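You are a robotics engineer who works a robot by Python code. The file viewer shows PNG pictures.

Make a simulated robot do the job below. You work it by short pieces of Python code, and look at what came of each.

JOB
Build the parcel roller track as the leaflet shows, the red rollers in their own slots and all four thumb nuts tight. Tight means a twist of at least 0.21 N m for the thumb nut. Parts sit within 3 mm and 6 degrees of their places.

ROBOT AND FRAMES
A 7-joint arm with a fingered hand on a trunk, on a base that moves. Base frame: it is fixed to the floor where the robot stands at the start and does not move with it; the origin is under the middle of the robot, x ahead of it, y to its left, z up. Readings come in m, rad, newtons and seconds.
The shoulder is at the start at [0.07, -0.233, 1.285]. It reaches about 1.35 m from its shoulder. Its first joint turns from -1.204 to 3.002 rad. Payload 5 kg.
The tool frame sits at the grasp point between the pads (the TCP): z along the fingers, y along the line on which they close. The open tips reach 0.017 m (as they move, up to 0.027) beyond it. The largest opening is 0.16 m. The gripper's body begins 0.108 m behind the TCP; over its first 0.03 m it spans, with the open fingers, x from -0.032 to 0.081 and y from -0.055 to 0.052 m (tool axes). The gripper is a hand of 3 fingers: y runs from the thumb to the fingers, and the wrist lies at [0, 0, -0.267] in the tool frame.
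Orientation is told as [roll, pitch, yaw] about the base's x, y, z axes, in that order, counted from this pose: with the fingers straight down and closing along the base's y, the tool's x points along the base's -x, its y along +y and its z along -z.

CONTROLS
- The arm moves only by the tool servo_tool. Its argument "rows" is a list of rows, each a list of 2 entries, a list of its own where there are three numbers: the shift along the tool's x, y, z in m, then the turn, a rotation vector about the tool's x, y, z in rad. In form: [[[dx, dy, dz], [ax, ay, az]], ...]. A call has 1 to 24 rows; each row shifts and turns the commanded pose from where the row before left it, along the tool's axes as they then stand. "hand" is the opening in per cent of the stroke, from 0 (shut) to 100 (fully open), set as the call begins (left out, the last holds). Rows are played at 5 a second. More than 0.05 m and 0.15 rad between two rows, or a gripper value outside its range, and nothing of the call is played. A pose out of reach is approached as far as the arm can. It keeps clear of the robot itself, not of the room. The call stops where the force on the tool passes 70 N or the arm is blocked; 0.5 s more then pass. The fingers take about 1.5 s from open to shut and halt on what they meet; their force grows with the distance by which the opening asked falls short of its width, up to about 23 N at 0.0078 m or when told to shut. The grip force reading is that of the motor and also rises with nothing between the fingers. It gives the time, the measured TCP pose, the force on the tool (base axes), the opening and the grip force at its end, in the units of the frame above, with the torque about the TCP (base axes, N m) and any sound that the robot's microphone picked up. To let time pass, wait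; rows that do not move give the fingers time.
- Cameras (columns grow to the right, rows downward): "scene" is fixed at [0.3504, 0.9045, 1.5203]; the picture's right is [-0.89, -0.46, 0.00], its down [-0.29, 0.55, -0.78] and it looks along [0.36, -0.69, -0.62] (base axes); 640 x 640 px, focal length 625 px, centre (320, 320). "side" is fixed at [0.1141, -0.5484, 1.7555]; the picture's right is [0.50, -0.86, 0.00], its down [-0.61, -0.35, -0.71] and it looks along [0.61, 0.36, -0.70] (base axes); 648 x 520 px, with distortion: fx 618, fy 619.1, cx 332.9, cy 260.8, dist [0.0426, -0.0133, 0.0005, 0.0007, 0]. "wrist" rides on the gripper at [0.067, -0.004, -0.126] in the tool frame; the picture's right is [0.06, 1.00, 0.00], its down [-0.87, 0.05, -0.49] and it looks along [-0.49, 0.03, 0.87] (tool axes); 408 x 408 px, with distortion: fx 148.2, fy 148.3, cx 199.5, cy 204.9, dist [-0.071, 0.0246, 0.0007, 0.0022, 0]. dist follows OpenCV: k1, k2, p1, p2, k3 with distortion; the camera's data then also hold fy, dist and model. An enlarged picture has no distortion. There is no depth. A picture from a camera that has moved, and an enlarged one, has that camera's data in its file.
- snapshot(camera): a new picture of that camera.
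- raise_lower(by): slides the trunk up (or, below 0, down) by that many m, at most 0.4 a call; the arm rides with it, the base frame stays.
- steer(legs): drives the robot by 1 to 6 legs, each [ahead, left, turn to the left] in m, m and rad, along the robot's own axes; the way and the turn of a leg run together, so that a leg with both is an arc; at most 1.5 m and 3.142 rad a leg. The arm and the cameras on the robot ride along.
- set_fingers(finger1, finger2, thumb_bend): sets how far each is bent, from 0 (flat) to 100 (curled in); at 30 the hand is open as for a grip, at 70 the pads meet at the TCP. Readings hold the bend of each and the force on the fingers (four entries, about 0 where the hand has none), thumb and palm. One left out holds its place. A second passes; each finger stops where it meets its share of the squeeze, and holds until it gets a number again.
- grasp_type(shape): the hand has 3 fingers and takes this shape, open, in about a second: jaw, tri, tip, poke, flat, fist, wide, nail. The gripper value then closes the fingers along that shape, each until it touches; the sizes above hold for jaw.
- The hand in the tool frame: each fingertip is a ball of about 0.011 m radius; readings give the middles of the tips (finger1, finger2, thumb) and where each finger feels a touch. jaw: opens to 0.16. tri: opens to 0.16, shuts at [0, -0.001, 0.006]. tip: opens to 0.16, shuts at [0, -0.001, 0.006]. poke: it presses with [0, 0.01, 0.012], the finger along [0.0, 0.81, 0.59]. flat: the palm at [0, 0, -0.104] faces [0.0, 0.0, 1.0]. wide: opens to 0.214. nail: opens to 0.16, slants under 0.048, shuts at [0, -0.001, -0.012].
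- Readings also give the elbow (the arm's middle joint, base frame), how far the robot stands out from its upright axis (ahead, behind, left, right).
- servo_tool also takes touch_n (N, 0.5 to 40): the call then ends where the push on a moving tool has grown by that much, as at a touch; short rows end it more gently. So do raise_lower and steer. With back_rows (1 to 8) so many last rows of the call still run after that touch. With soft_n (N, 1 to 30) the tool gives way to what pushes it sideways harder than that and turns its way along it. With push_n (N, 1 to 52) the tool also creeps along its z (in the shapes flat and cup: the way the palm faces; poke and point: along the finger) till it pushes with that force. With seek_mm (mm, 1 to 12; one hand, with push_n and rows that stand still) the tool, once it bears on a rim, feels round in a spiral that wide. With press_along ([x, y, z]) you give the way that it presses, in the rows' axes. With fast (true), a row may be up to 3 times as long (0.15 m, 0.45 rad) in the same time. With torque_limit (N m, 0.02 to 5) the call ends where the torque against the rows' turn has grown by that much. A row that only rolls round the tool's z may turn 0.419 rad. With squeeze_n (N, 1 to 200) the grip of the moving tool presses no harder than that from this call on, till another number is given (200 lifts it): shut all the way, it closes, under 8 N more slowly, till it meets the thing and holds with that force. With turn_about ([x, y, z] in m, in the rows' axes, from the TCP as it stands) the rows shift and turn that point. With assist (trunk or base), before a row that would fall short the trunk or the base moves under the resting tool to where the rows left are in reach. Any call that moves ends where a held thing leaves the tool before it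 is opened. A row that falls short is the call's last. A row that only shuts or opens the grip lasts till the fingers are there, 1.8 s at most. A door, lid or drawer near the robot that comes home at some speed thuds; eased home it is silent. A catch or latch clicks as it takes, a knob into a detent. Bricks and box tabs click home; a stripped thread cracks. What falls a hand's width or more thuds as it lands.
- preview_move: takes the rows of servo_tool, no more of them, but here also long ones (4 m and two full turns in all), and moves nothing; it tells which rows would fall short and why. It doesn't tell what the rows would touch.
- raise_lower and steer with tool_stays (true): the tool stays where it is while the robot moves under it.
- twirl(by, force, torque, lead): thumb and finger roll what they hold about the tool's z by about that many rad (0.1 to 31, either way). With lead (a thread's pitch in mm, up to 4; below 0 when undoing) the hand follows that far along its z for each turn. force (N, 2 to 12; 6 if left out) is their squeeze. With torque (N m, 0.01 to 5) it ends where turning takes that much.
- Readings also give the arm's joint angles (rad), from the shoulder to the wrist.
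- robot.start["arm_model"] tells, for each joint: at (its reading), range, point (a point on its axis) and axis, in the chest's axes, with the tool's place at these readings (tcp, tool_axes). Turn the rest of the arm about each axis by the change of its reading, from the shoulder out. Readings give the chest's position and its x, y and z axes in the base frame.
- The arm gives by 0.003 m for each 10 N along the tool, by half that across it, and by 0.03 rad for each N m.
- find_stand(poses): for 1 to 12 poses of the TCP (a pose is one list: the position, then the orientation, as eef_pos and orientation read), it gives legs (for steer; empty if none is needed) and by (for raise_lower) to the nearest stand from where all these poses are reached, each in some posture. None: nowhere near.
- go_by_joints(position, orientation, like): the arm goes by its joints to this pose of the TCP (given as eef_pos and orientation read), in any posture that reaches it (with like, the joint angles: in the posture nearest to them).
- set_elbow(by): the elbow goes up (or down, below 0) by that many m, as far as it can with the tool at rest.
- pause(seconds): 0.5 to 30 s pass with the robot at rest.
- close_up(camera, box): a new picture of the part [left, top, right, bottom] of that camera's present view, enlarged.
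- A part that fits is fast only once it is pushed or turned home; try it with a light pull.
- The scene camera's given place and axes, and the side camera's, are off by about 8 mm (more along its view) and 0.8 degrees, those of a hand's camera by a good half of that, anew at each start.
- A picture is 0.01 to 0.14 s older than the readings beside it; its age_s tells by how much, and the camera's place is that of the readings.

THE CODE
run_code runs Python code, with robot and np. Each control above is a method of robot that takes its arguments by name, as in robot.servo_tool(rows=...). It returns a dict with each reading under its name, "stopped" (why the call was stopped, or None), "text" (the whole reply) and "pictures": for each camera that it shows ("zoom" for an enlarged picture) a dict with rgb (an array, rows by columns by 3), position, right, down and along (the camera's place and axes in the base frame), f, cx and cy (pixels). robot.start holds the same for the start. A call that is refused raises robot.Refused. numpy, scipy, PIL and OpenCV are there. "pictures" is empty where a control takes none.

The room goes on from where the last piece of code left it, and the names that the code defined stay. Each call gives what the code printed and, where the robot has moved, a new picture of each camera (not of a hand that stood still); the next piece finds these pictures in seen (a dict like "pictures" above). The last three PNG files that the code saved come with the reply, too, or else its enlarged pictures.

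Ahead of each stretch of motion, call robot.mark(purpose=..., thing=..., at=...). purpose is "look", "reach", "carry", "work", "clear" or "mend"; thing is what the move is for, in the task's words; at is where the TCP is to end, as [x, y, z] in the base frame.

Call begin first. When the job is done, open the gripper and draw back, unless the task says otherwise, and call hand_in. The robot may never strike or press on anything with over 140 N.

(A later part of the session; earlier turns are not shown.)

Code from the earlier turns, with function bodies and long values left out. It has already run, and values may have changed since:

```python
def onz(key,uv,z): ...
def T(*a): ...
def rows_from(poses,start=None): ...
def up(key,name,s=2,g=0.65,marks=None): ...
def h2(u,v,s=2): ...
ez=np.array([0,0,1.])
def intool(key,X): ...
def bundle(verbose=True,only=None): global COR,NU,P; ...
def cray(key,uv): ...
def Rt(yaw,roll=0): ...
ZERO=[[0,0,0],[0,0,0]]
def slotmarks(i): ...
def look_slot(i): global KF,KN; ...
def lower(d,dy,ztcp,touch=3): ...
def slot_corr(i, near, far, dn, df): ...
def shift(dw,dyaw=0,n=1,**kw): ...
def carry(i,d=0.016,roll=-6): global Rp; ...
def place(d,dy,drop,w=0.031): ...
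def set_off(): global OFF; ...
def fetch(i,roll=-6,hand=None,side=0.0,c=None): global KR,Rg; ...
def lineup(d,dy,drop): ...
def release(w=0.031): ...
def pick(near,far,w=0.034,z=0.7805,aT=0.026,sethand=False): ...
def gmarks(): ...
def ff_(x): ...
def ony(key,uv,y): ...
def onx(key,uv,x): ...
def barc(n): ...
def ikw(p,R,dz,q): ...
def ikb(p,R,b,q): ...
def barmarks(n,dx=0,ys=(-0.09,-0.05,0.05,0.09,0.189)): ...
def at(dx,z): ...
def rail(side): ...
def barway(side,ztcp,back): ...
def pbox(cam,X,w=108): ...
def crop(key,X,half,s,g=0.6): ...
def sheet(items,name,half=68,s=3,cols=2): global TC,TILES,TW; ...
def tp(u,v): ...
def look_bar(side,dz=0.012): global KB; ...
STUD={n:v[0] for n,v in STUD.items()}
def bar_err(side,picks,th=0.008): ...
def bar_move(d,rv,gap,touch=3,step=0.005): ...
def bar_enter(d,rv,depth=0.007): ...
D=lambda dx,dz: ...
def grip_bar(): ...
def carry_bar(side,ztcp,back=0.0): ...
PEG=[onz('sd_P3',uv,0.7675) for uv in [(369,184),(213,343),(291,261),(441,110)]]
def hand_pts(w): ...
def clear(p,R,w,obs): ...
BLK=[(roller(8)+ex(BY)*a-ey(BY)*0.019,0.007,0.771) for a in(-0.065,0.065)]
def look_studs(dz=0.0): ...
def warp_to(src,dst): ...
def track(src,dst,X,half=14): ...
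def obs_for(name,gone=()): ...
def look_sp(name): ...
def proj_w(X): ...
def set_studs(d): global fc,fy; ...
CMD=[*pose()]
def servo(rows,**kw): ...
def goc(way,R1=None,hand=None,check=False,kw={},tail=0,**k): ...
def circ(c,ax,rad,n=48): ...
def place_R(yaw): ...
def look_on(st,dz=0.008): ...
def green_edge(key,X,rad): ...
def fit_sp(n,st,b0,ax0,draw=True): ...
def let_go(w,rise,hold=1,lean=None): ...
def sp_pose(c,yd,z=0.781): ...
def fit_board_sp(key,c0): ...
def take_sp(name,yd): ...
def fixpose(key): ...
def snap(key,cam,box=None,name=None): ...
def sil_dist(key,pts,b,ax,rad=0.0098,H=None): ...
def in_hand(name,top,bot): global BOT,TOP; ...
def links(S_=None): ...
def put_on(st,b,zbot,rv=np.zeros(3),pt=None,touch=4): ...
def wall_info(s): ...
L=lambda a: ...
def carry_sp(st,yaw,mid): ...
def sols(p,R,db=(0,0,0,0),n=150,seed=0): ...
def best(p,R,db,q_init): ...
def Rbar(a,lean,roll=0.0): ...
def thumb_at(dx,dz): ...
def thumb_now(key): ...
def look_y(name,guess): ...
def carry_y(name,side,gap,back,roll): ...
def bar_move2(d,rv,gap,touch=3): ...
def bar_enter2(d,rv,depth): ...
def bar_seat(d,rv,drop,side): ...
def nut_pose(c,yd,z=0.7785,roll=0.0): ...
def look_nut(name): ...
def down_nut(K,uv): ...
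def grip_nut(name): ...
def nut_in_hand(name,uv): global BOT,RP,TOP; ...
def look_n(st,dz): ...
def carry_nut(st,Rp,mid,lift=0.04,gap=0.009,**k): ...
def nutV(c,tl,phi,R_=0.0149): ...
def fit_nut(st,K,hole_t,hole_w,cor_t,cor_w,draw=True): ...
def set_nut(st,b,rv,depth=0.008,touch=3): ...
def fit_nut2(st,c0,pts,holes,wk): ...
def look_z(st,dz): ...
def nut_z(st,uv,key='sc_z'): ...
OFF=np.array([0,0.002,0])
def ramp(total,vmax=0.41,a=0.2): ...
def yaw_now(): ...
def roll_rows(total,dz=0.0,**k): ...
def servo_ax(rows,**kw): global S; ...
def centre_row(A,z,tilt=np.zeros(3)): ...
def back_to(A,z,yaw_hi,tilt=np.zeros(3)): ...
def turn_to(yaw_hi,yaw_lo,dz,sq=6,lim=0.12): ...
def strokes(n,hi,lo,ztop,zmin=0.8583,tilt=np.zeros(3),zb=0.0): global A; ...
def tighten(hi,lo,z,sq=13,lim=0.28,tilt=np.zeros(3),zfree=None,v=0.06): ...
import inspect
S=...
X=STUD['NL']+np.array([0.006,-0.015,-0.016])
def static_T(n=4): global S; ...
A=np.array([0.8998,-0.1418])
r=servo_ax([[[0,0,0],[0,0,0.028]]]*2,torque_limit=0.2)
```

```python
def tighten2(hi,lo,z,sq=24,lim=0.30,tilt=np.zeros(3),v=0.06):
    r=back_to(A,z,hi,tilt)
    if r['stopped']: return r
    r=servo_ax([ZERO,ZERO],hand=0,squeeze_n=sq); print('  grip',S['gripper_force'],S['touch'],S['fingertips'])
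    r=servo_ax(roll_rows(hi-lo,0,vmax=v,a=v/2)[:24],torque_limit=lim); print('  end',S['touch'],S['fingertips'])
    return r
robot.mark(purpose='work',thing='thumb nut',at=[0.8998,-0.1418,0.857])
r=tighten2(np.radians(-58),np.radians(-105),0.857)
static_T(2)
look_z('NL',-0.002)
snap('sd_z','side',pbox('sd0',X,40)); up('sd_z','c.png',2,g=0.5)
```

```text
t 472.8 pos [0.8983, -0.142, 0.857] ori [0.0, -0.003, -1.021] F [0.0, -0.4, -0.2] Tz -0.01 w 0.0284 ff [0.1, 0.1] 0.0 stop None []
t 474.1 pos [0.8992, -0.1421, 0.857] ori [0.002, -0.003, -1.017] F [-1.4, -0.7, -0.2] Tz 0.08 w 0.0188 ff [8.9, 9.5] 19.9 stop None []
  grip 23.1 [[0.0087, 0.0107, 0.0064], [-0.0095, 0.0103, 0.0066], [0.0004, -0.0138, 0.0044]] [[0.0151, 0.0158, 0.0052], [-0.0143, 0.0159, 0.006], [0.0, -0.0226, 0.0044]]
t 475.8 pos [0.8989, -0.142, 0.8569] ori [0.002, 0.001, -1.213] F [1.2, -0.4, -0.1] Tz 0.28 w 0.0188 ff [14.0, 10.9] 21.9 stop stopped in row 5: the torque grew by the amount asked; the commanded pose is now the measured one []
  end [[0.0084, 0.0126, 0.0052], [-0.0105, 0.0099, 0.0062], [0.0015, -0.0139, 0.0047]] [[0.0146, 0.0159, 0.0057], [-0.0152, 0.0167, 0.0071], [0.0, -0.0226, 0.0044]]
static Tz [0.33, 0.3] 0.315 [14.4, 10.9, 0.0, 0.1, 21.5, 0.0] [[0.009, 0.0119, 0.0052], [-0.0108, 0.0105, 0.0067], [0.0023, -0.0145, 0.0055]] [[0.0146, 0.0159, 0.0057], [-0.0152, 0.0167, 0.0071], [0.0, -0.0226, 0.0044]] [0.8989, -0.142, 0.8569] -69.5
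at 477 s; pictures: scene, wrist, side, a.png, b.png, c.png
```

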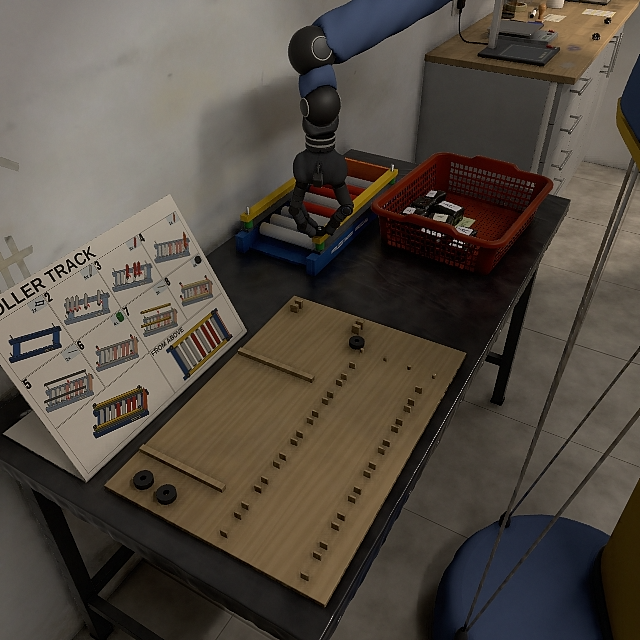

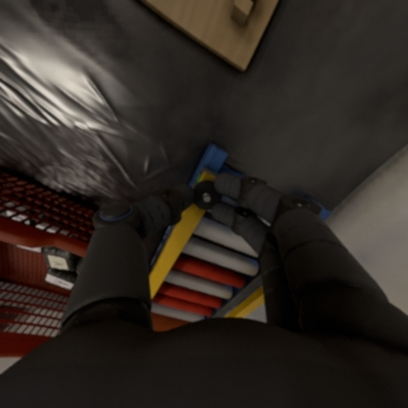

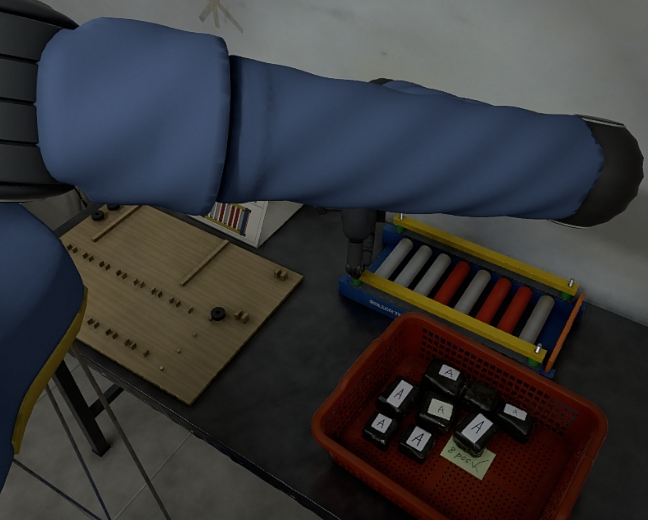

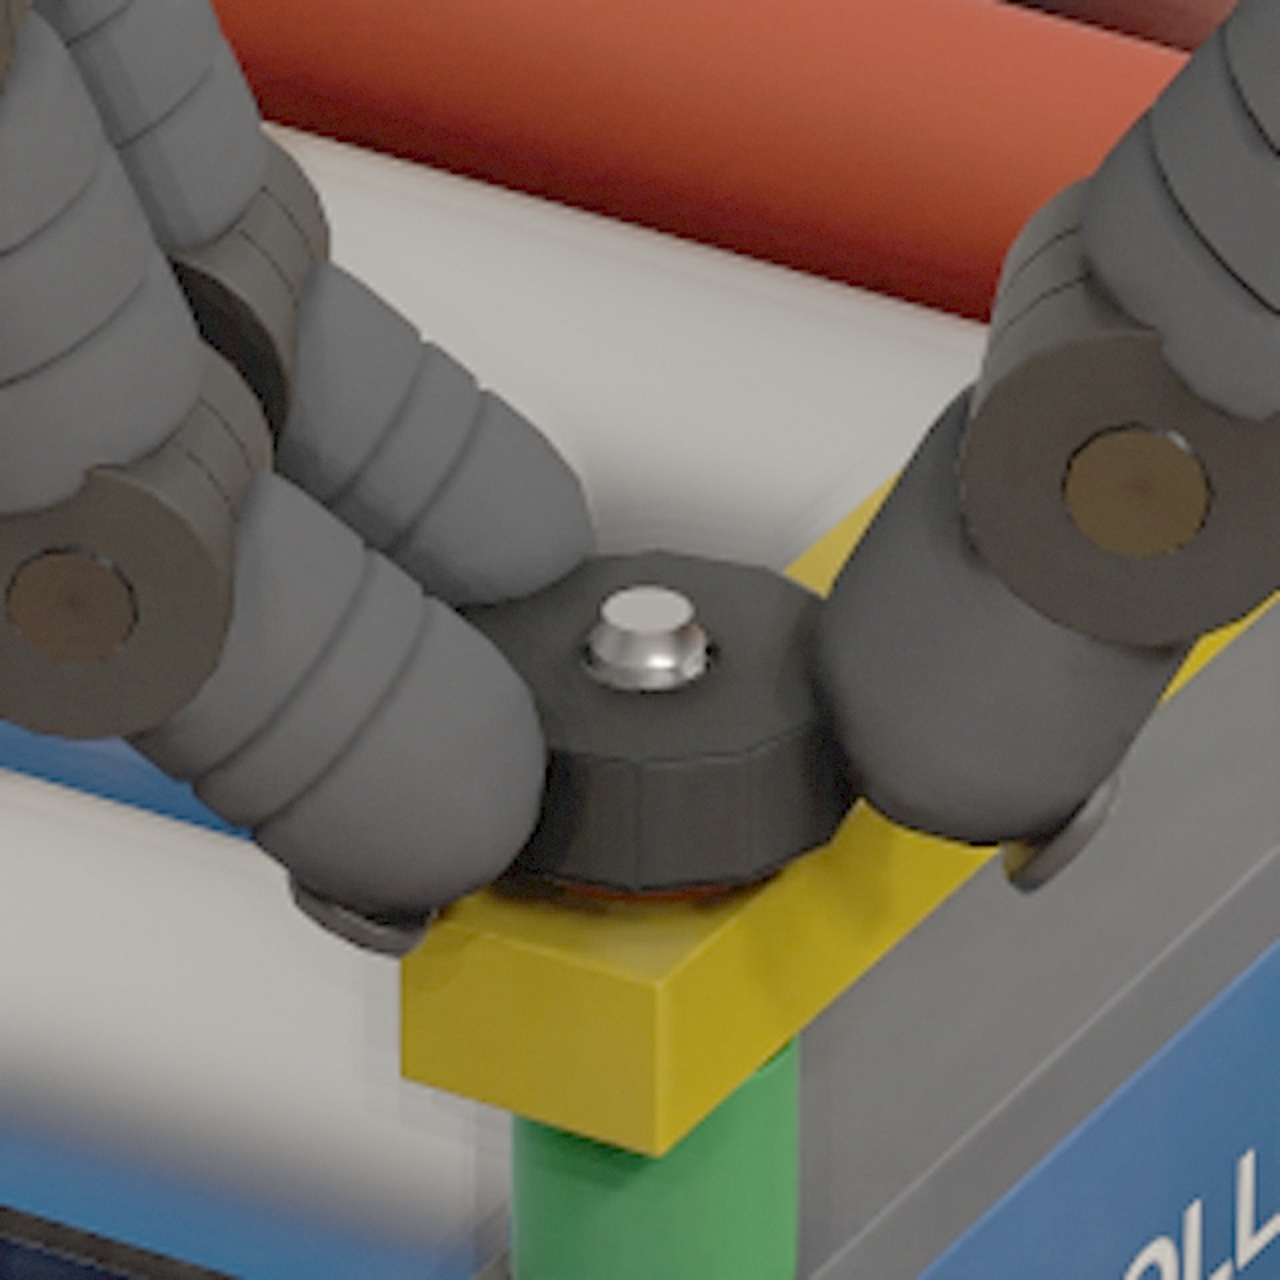

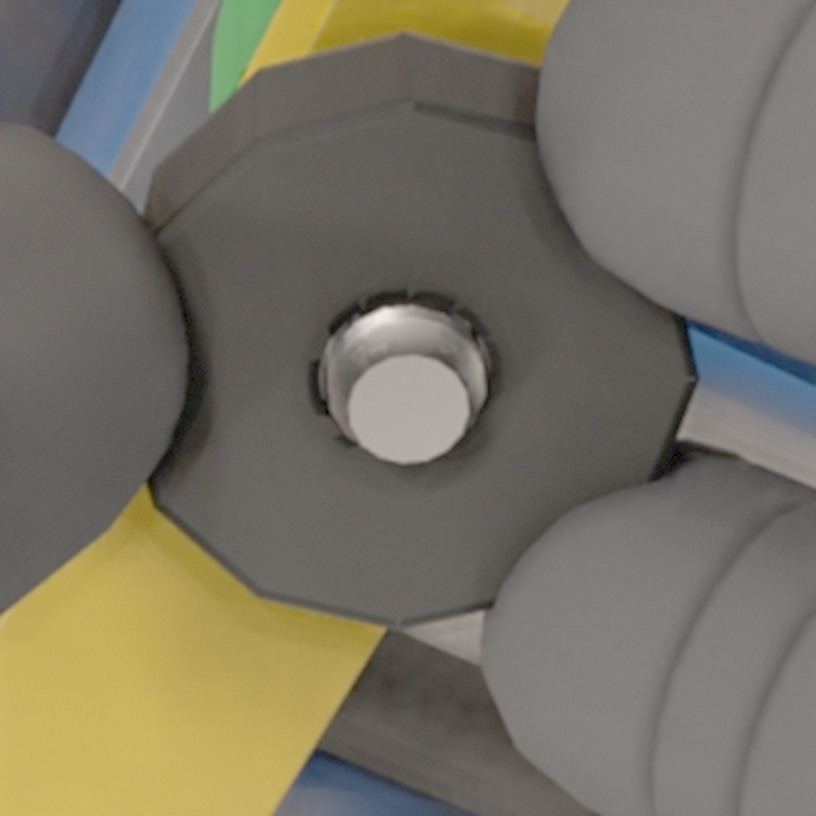

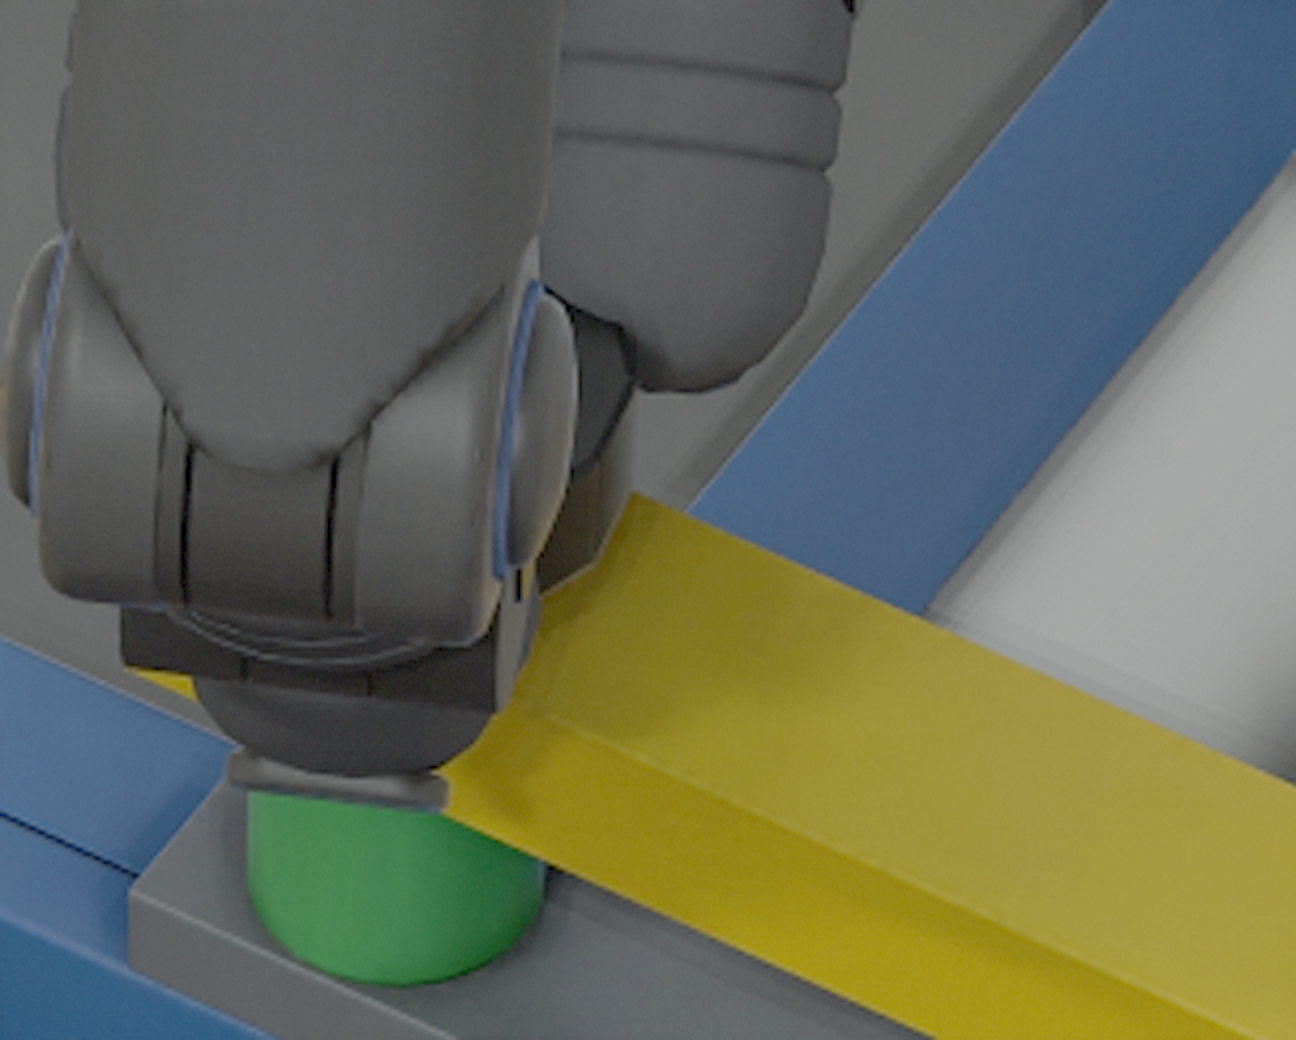

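```python
X=STUD['NR']+np.array([-0.03,0,-0.005])
snap('sc_b','scene',pbox('sc0',X,100)); snap('sd_b','side',pbox('sd0',X,130))
mk=[STUD['NR']]+[STUD['NR']+np.array([0.058*np.cos(a),0.058*np.sin(a),0.006]) for a in np.radians(np.arange(100,261,20))]
up('sc_b','a.png',2,g=0.6,marks=mk); up('sd_b','c.png',2,g=0.6,marks=mk)
gone=('s1','s2','s3','s4','n4')
print(PEG,BLK)
for yd in range(-120,131,10):
    g,R=nut_pose(P['n3'],yd); print(yd,round(clear(g,R,0.034,obs_for('n3',gone))*1000,1),end=' | ')
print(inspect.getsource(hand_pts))
```

```text
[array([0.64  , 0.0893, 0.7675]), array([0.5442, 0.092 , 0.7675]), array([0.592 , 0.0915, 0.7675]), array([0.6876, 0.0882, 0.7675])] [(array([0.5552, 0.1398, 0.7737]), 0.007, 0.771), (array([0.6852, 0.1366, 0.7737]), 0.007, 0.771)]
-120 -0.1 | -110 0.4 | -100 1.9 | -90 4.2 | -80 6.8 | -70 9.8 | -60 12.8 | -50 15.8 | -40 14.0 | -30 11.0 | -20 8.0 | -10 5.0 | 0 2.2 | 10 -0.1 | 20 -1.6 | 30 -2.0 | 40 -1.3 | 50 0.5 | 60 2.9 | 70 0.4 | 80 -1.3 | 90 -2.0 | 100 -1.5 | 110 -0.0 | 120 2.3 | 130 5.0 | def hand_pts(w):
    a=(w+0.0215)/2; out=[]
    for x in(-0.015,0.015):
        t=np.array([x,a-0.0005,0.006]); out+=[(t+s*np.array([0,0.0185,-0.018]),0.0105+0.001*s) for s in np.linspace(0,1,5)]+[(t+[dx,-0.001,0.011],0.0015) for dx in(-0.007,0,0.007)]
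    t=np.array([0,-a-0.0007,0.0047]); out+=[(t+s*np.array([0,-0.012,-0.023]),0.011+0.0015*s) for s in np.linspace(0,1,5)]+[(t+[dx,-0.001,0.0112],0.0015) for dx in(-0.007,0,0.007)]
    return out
at 477 s; pictures: a.png, c.png
```

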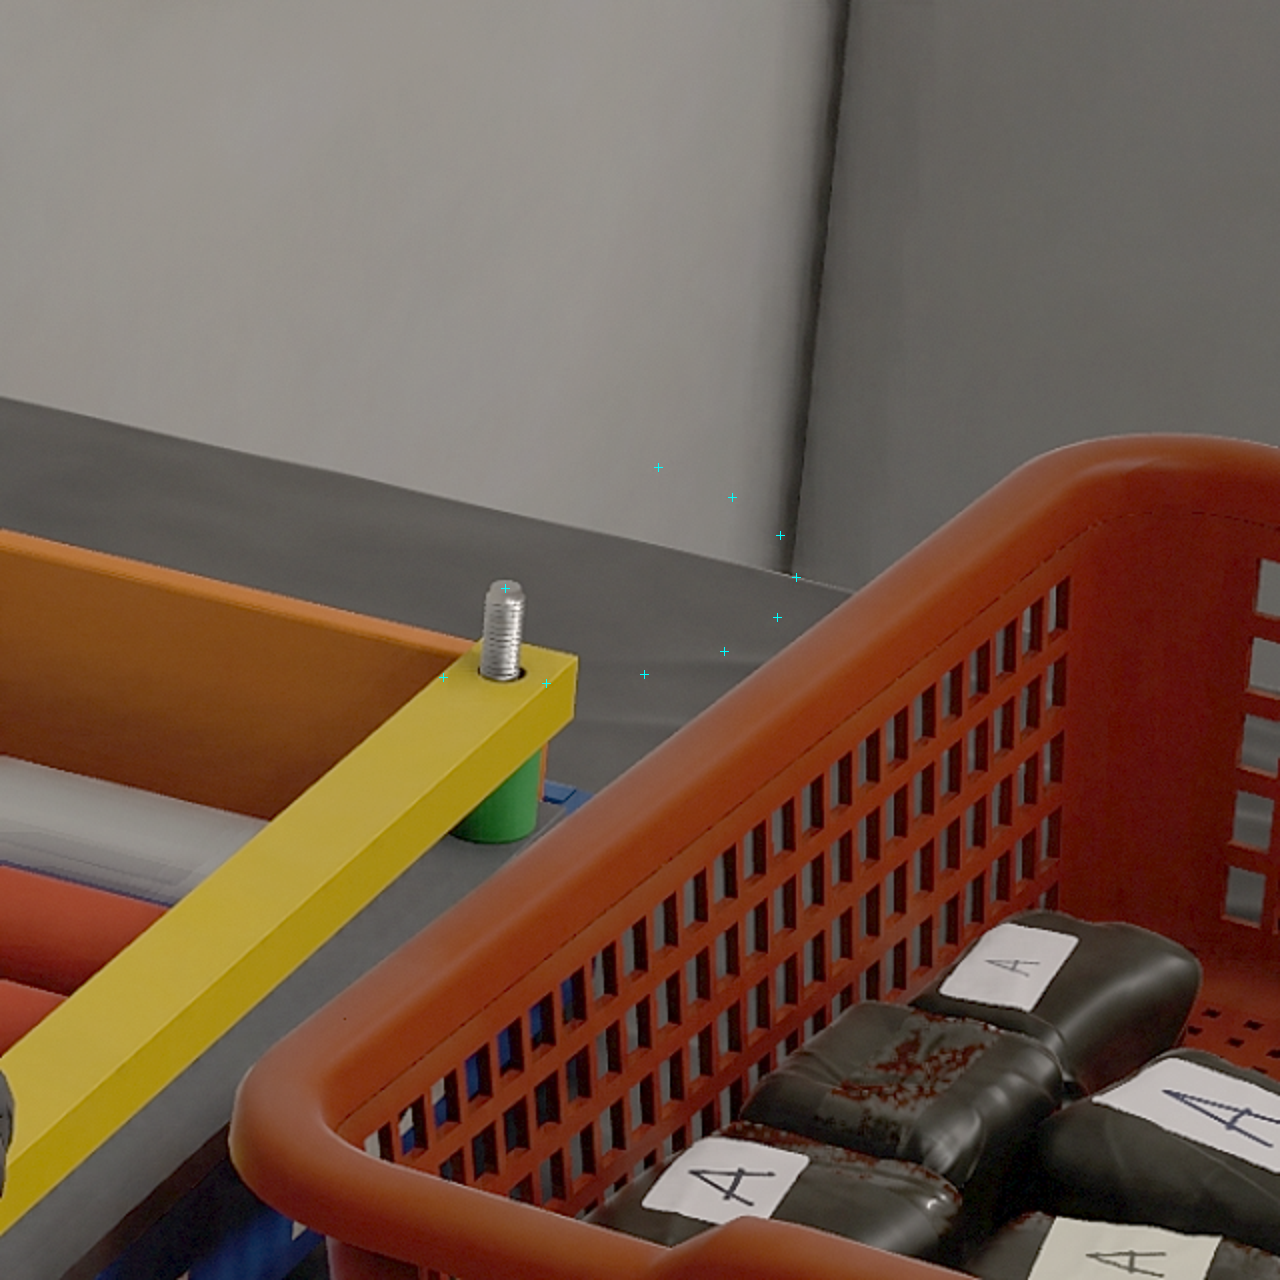

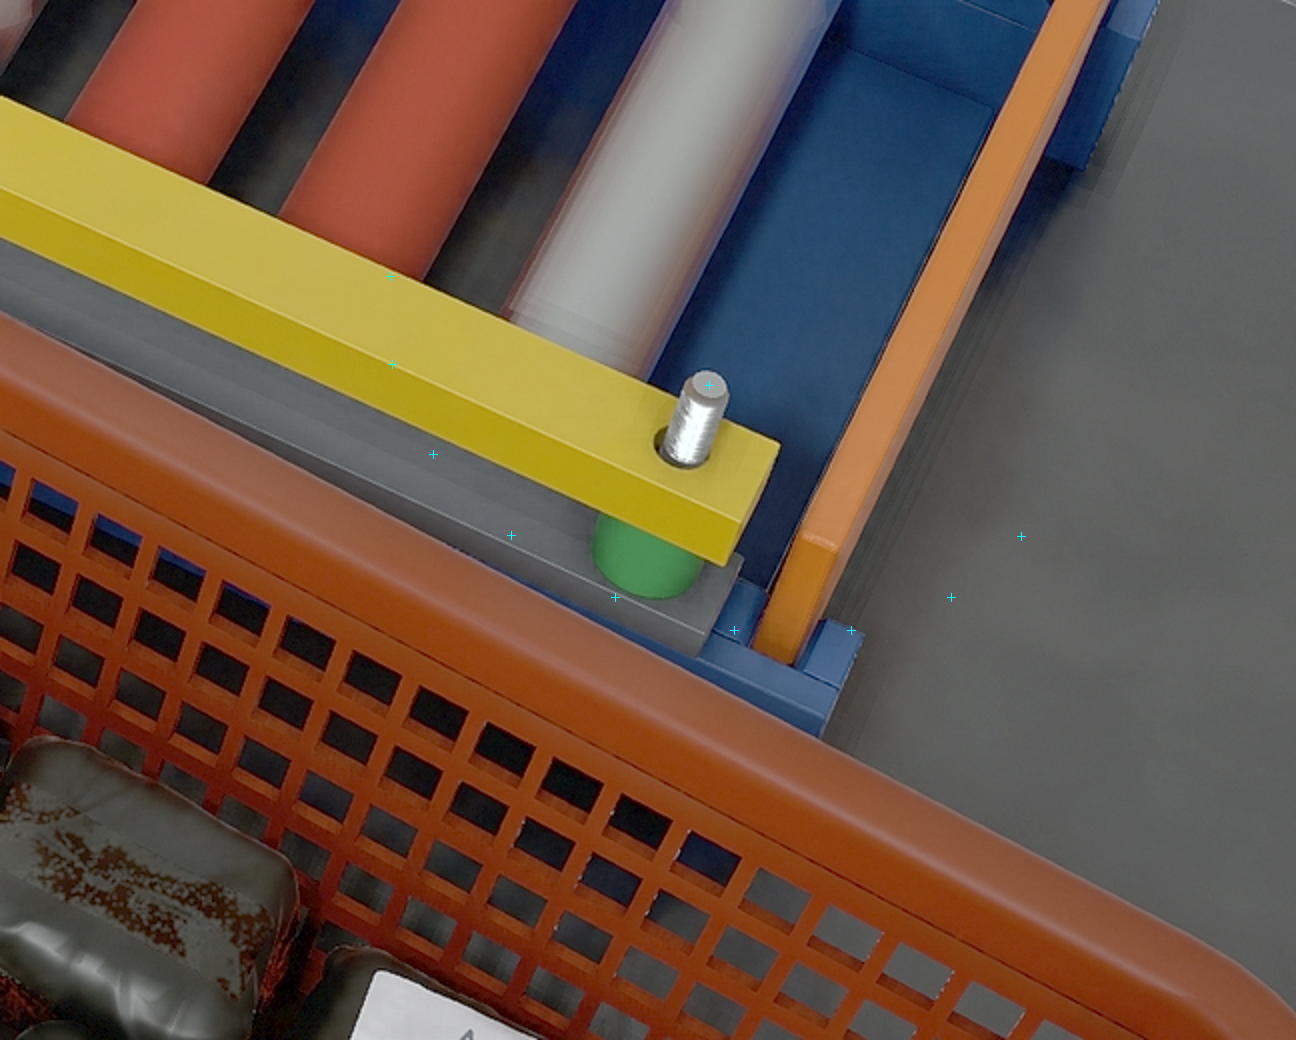

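```python
def plane(key,a,b,free):
    o,d1=cray(key,h2(*a)); _,d2=cray(key,h2(*b)); n=np.cross(d1,d2); n/=np.linalg.norm(n)
    if (free-o)@n<0: n=-n
    return o,n
pl=[plane('sc_b',(300,1025),(1000,483),STUD['NR']),plane('sd_b',(0,313),(1180,928),STUD['NR'])]
for o,n in pl: print(np.round(n,3),round((STUD['NR']-o)@n,4))
for yd in range(-120,181,15):
    R=Rt(np.radians(yd)); p=np.r_[STUD['NR'][:2],0.857]-R@OFF; m=1
    pts=hand_pts(0.030); pts+= [(t+[np.sign(t[0])*0.004,0,0],r_) for t,r_ in pts if abs(t[0])>0.01 and r_>0.011]
    for t,r_ in pts:
        x=p+R@t; m=min(m,max((x-o)@n for o,n in pl)-r_)
    print(yd,round(m*1000,1),end=' | ')
print()
gone=('s1','s2','s3','s4','n4')
blk2=[(np.array([0.696,0.033,0.78]),0.016,0.785)]
for yd in range(-120,181,10):
    g,R=nut_pose(P['n3'],yd); print(yd,round(clear(g,R,0.034,obs_for('n3',gone))*1000,1),round(clear(g,R,0.034,blk2)*1000,1),end=' | ')
snap('sc_p','scene',pbox('sc0',P['n3'],70)); up('sc_p','a.png',1,g=0.5,marks=[P['n3'],np.array([0.696,0.033,0.7603]),PEG[3]])
snap('sd_p','side',pbox('sd0',P['n3'],90)); up('sd_p','c.png',1,g=0.5,marks=[P['n3'],np.array([0.696,0.033,0.7603]),PEG[3]])
```

```text
[ 0.731 -0.078  0.678] 0.0445
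[ 0.784 -0.081  0.615] 0.0475
-120 13.5 | -105 12.2 | -90 12.0 | -75 13.3 | -60 14.9 | -45 18.0 | -30 22.4 | -15 21.9 | 0 17.2 | 15 13.8 | 30 11.9 | 45 9.3 | 60 8.2 | 75 9.4 | 90 9.9 | 105 8.3 | 120 8.9 | 135 11.3 | 150 13.2 | 165 16.3 | 180 20.8 | 
-120 -0.1 3.2 | -110 0.4 8.2 | -100 1.9 13.2 | -90 4.2 18.2 | -80 6.8 19.9 | -70 9.8 14.7 | -60 12.8 9.3 | -50 15.8 3.0 | -40 14.0 -3.4 | -30 11.0 -9.7 | -20 8.0 -12.5 | -10 5.0 -14.6 | 0 2.2 -13.2 | 10 -0.1 -10.9 | 20 -1.6 -4.8 | 30 -2.0 1.6 | 40 -1.3 8.0 | 50 0.5 13.6 | 60 2.9 18.9 | 70 0.4 19.2 | 80 -1.3 14.3 | 90 -2.0 9.2 | 100 -1.5 4.2 | 110 -0.0 -0.5 | 120 2.3 -5.4 | 130 5.0 -11.3 | 140 8.0 -14.5 | 150 11.1 -14.5 | 160 14.1 -13.7 | 170 15.8 -10.2 | 180 12.8 -12.6 |
at 477 s; pictures: a.png, c.png
```

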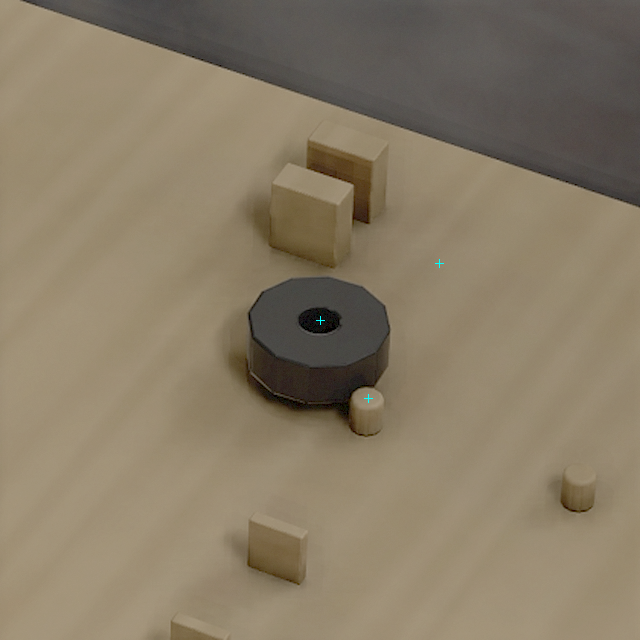

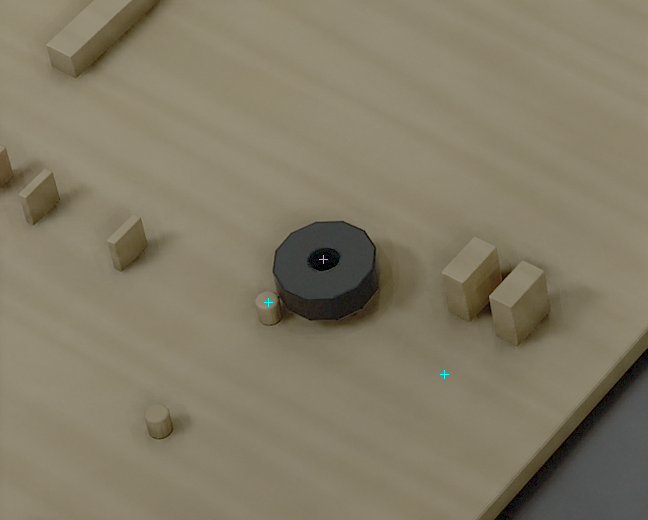

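```python
c1,e=T(('sc_p',(353,183)),('sd_p',(464,285))); c2,e2=T(('sc_p',(272,181)),('sd_p',(476,238))); c3,e3=T(('sc_p',(337,204)),('sd_p',(442,272))); print(c1,e,c2,e2,c3,e3)
blk2=[(c+(c2-c3)*f,0.001,c3[2]) for c in (c3,c1) for f in (0,0.33,0.66,1)]
for yd in range(-80,-39,5):
    g,R=nut_pose(P['n3'],yd); print(yd,round(clear(g,R,0.034,obs_for('n3',gone))*1000,1),round(clear(g,R,0.034,blk2)*1000,1),end=' | ')
print()
THING='thumb nut'
let_go(0.034,0.028)
g,R=nut_pose(P['n3'],-62)
robot.mark(purpose='reach',thing=THING,at=g.tolist())
goc([CMD[0]+np.array([-0.02,0.025,0.012]),g+np.array([0.02,-0.022,0.075]),g+0.030*ez],R,check=True,step=0.049,acc=0.009,rnd=0.018)
K=look_nut('n3')
```

```text
[0.7148 0.0372 0.7779] [0.3 0.3] [0.7305 0.0447 0.7779] [0.2 0.2] [0.715  0.0453 0.7781] [0. 0.]
-80 6.8 12.5 | -75 8.3 14.9 | -70 9.8 17.4 | -65 11.3 19.9 | -60 12.8 22.4 | -55 14.3 25.0 | -50 15.8 26.1 | -45 15.5 23.7 | -40 14.0 21.2 | 
t 479.1 pos [0.9002, -0.1409, 0.884] ori [0.001, 0.003, -1.227] F [-0.4, 0.0, 0.5] T [-0.01, 0.04, -0.02] w 0.0348 gf 0.1 ff [0.0, 0.0, 0.0, 0.0, 0.0, 0.0] stop None
    joints allow a turn about the tool's z of: [0.698, -5.236] | stops so far: 1
    meas-cmd [ 1.3  1.1 -0.9] [  2.   2. -14.]
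t 482.0 pos [0.7041, 0.0806, 0.8072] ori [-0.001, 0.0, -1.091] F [0.2, 0.3, -1.1] T [0.0, -0.01, -0.01] w 0.0348 gf 0.1 ff [0.0, 0.0, 0.0, 0.0, 0.0, 0.0] stop None
    joints allow a turn about the tool's z of: [0.349, -5.76] | stops so far: 1
    meas-cmd [ 3.   2.6 -1.3] [-0.  1. -9.]
[-2.1 -0.2 33.1]
at 482 s; pictures: scene, wrist, side, b.png
```

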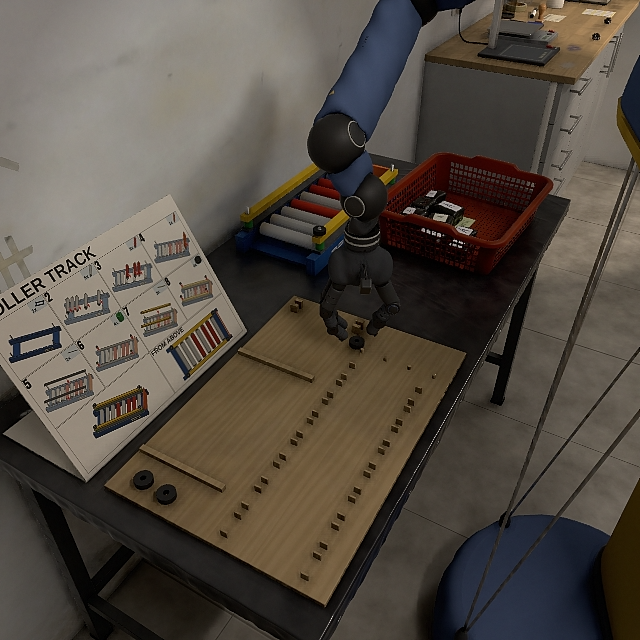

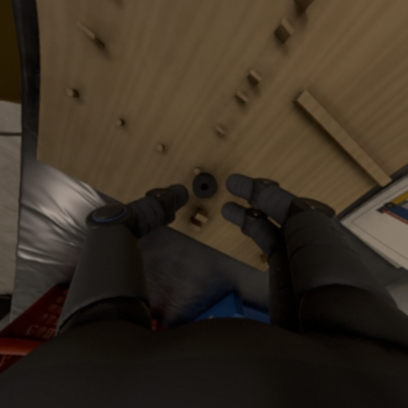

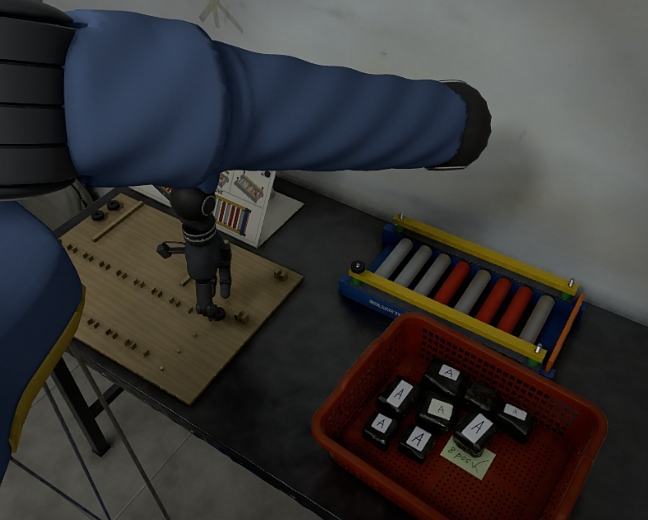

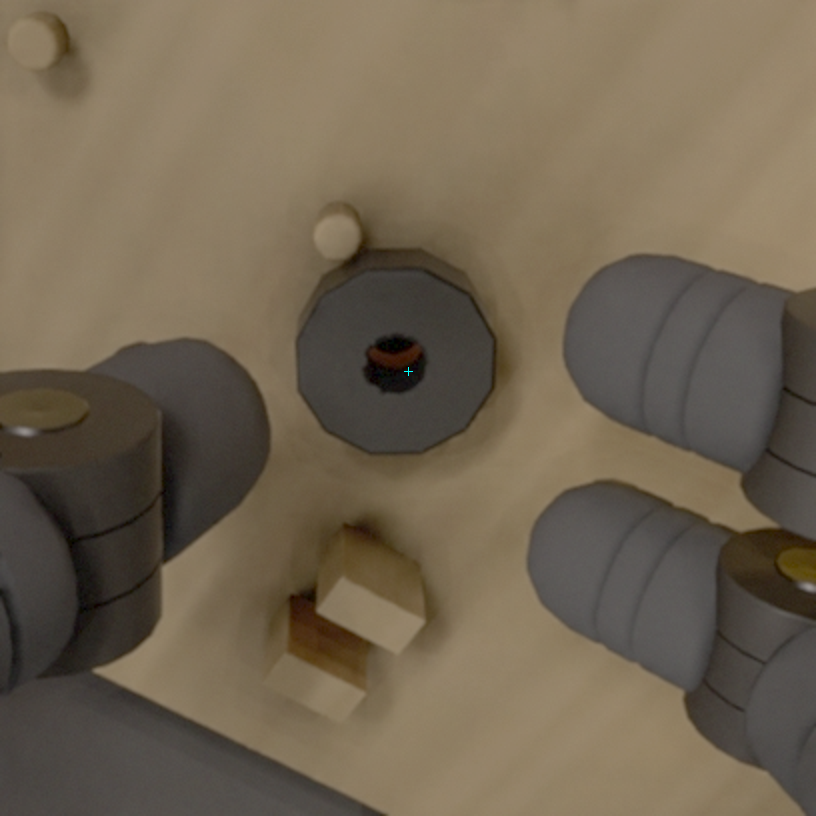

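```python
S=robot.pause(seconds=0.5); print(S['eef_pos'],CMD[0],S['orientation'])
K=look_nut('n3'); print(np.round(intool(K,onz(K,h2(395,364),0.7756))*1000,1))
```

```text
[0.7043, 0.0807, 0.8074] [0.7011 0.078  0.8085] [0.001, 0.002, -1.091]
[-2.2 -0.7 33.2]
[-1.2 -2.7 33.2]
at 482 s; pictures: scene, wrist, side, b.png
```

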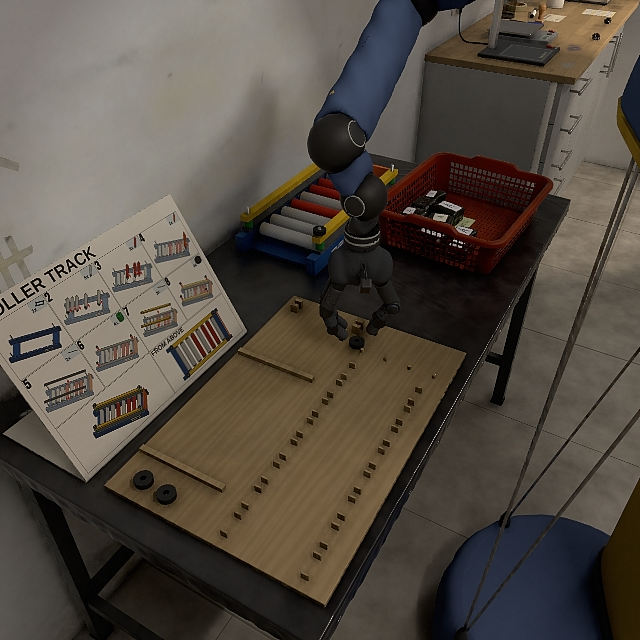

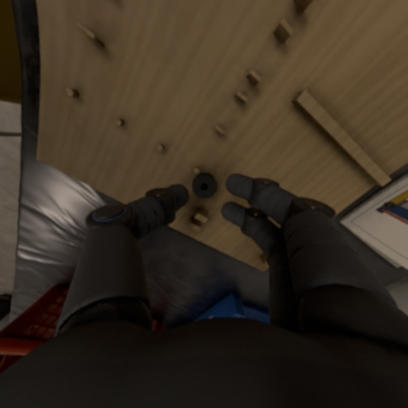

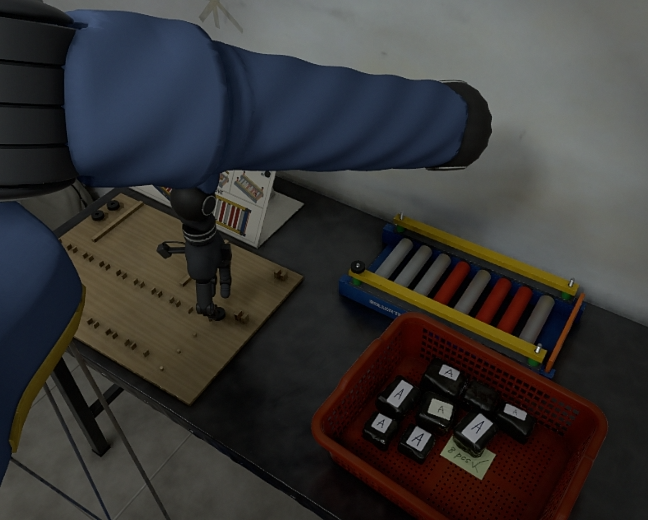

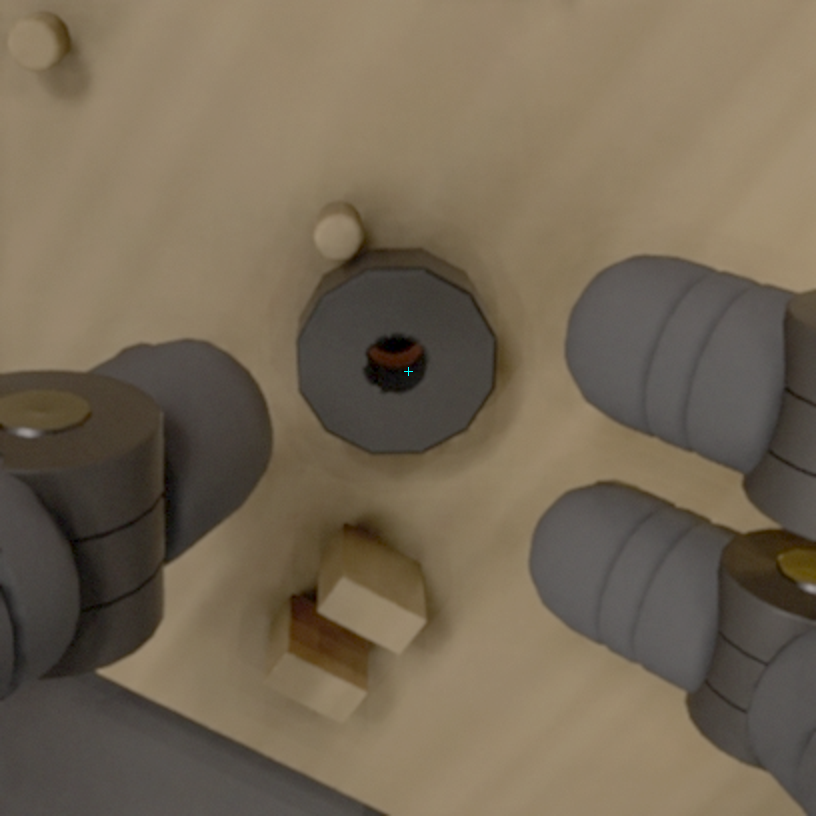

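```python
def down_nut(K,uv,yo=0.001):
    c=onz(K,h2(*uv),0.7756); t=intool(K,c); print('nut in tool',np.round(t*1000,1))
    p,R=CMD; d=R@np.array([t[0],t[1]-yo,0]); d[2]=0; tot=t[2]-0.0015; Q=[]; z=0
    for s in [0.003,0.005,0.005,0.005,0.005,0.005,0.005]:
        if tot-z-s<0.006: break
        z+=s; Q.append((p+d*min(1,z/0.008)-z*ez,R))
    m=int(np.ceil((tot-z)/0.002))
    for i in range(1,m+1): Q.append((p+d-(z+(tot-z)*i/m)*ez,R))
    return servo(rows_from(Q,tuple(CMD)),touch_n=2)
r=down_nut(K,(396,364))
if S['eef_pos'][2]<0.781: print(grip_nut('n3'))
```

```text
nut in tool [-1.2 -2.6 33.2]
t 485.2 pos [0.6998, 0.0784, 0.7788] ori [0.001, 0.002, -1.091] F [-0.3, 0.1, 0.0] T [0.01, 0.04, 0.01] w 0.0352 gf 0.1 ff [0.0, 0.5, 0.0, 0.0, 0.4, 0.1] stop stopped in row 10: the force on the tool changed by as much as was asked; the commanded pose now lies on the row's line, as far along as the tool got
    touch: [-, [-0.0141, 0.026, 0.0182], [0.0012, -0.0313, 0.0189]] | joints allow a turn about the tool's z of: [0.349, -5.76] | stops so far: 1 | stopped in row 10: the force on the tool changed by as much as was asked; the commanded pose now lies on the row's line, as far along as the tool got
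t 486.1 pos [0.6999, 0.0785, 0.7793] ori [-0.001, 0.002, -1.091] F [-0.2, -1.0, 1.9] T [-0.05, 0.03, 0.01] w 0.0213 gf 4.3 ff [1.0, 0.9, 0.1, 0.0, 3.3, 0.1] stop None
    mean force: [-0.33, -0.06, 0.9] | touch: [[0.0113, 0.0121, 0.006], [-0.0109, 0.013, 0.0073], [-0.0008, -0.0182, 0.0109]] | joints allow a turn about the tool's z of: [0.349, -5.76] | stops so far: 1
    meas-cmd [0.1 0.1 0.5] [-1.  2.  0.]
t 486.7 pos [0.7003, 0.0782, 0.7777] ori [0.001, 0.002, -1.091] F [0.6, -0.5, 0.9] T [0.0, -0.02, 0.01] w 0.022 gf 5.4 ff [1.5, 2.9, 0.0, 0.0, 3.6, 0.1] stop None
    mean force: [-0.29, -0.35, 1.12] | touch: [[0.0111, 0.0135, 0.0072], [-0.0121, 0.0163, 0.0103], [-0.002, -0.0122, 0.0049]] | joints allow a turn about the tool's z of: [0.349, -5.76] | stops so far: 1
    meas-cmd [ 0.5 -0.2 -1.1] [0. 0. 0.]
[[0.0153, 0.021, 0.0058], [-0.0151, 0.0226, 0.0066], [-0.0003, -0.0232, 0.004]]
True
at 487 s; pictures: scene, wrist, side, b.png, a.png, c.png
```

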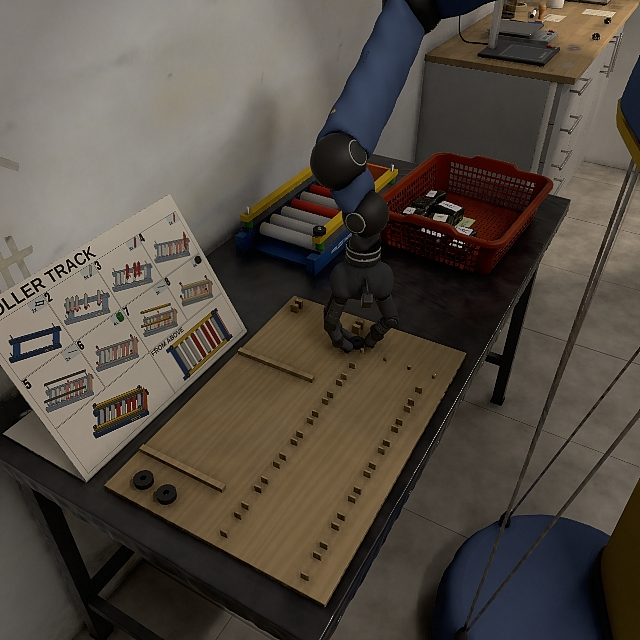

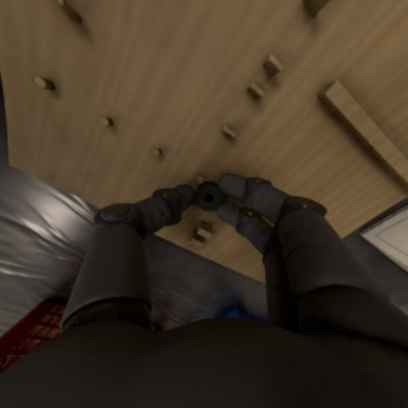

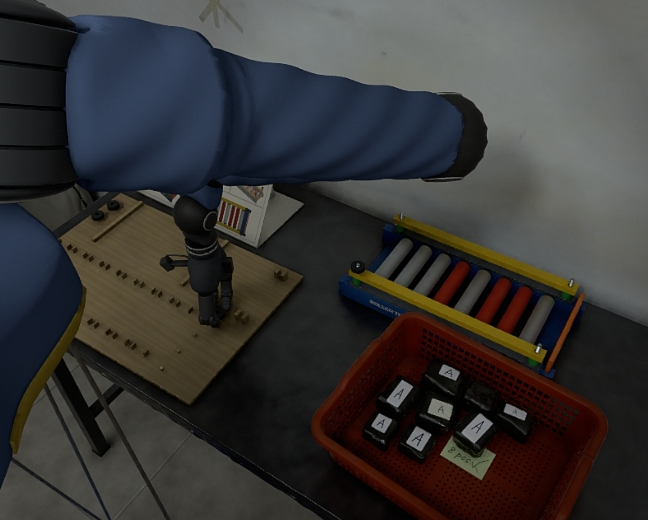

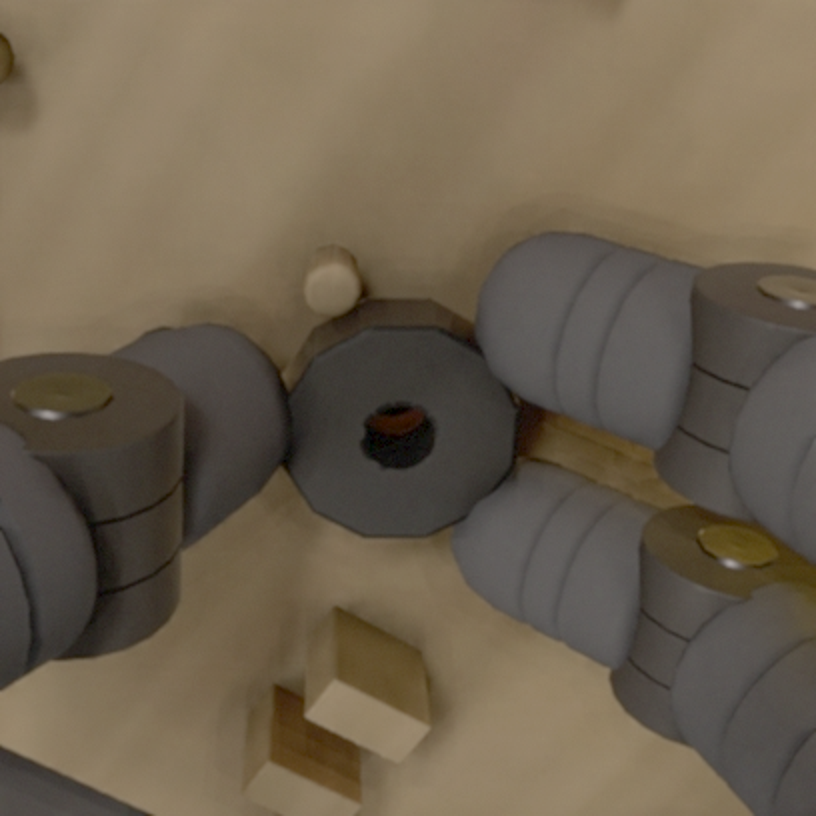

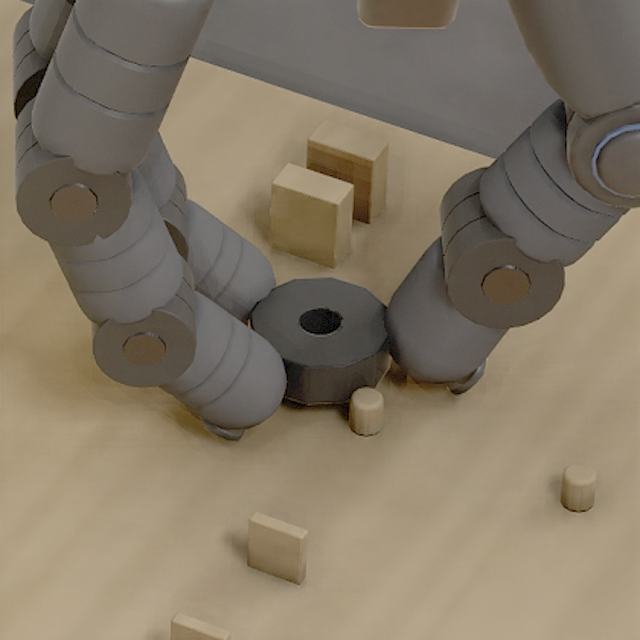

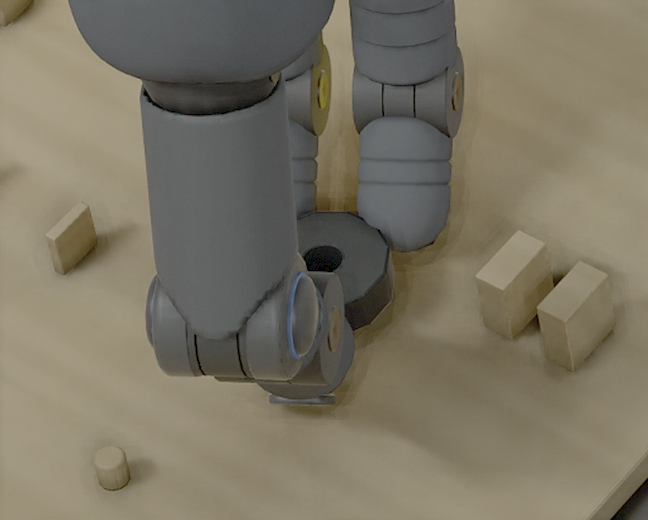

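```python
nut_in_hand('n3',(398,436))
K=carry_nut('NR',Rt(np.radians(-45)),[np.array([0.775,-0.09,0.905]),np.array([0.866,-0.42,0.92])])
```

```text
[-0.  1.  2.]
t 491.0 pos [0.8859, -0.5247, 0.8817] ori [-0.003, -0.002, -0.792] F [-0.2, -0.6, 0.0] T [-0.02, -0.01, 0.01] w 0.0221 gf 6.2 ff [3.1, 2.9, 0.0, 0.0, 5.5, 0.0] stop None
    touch: [[0.0117, 0.0119, 0.0053], [-0.0097, 0.0145, 0.0053], [-0.0016, -0.0124, 0.0049]] | joints allow a turn about the tool's z of: [1.745, -4.189] | stops so far: 1
    meas-cmd [ 1.2 -3.2 -0.5] [-4.  1. -7.]
[1.103, 1.473, -1.7, 1.611, -0.979, -0.077, 1.216] [[0.0152, 0.0193, 0.0055], [-0.0145, 0.0206, 0.0057], [-0.0003, -0.0232, 0.004]]
at 491 s; pictures: scene, wrist, side, a.png, b.png
```

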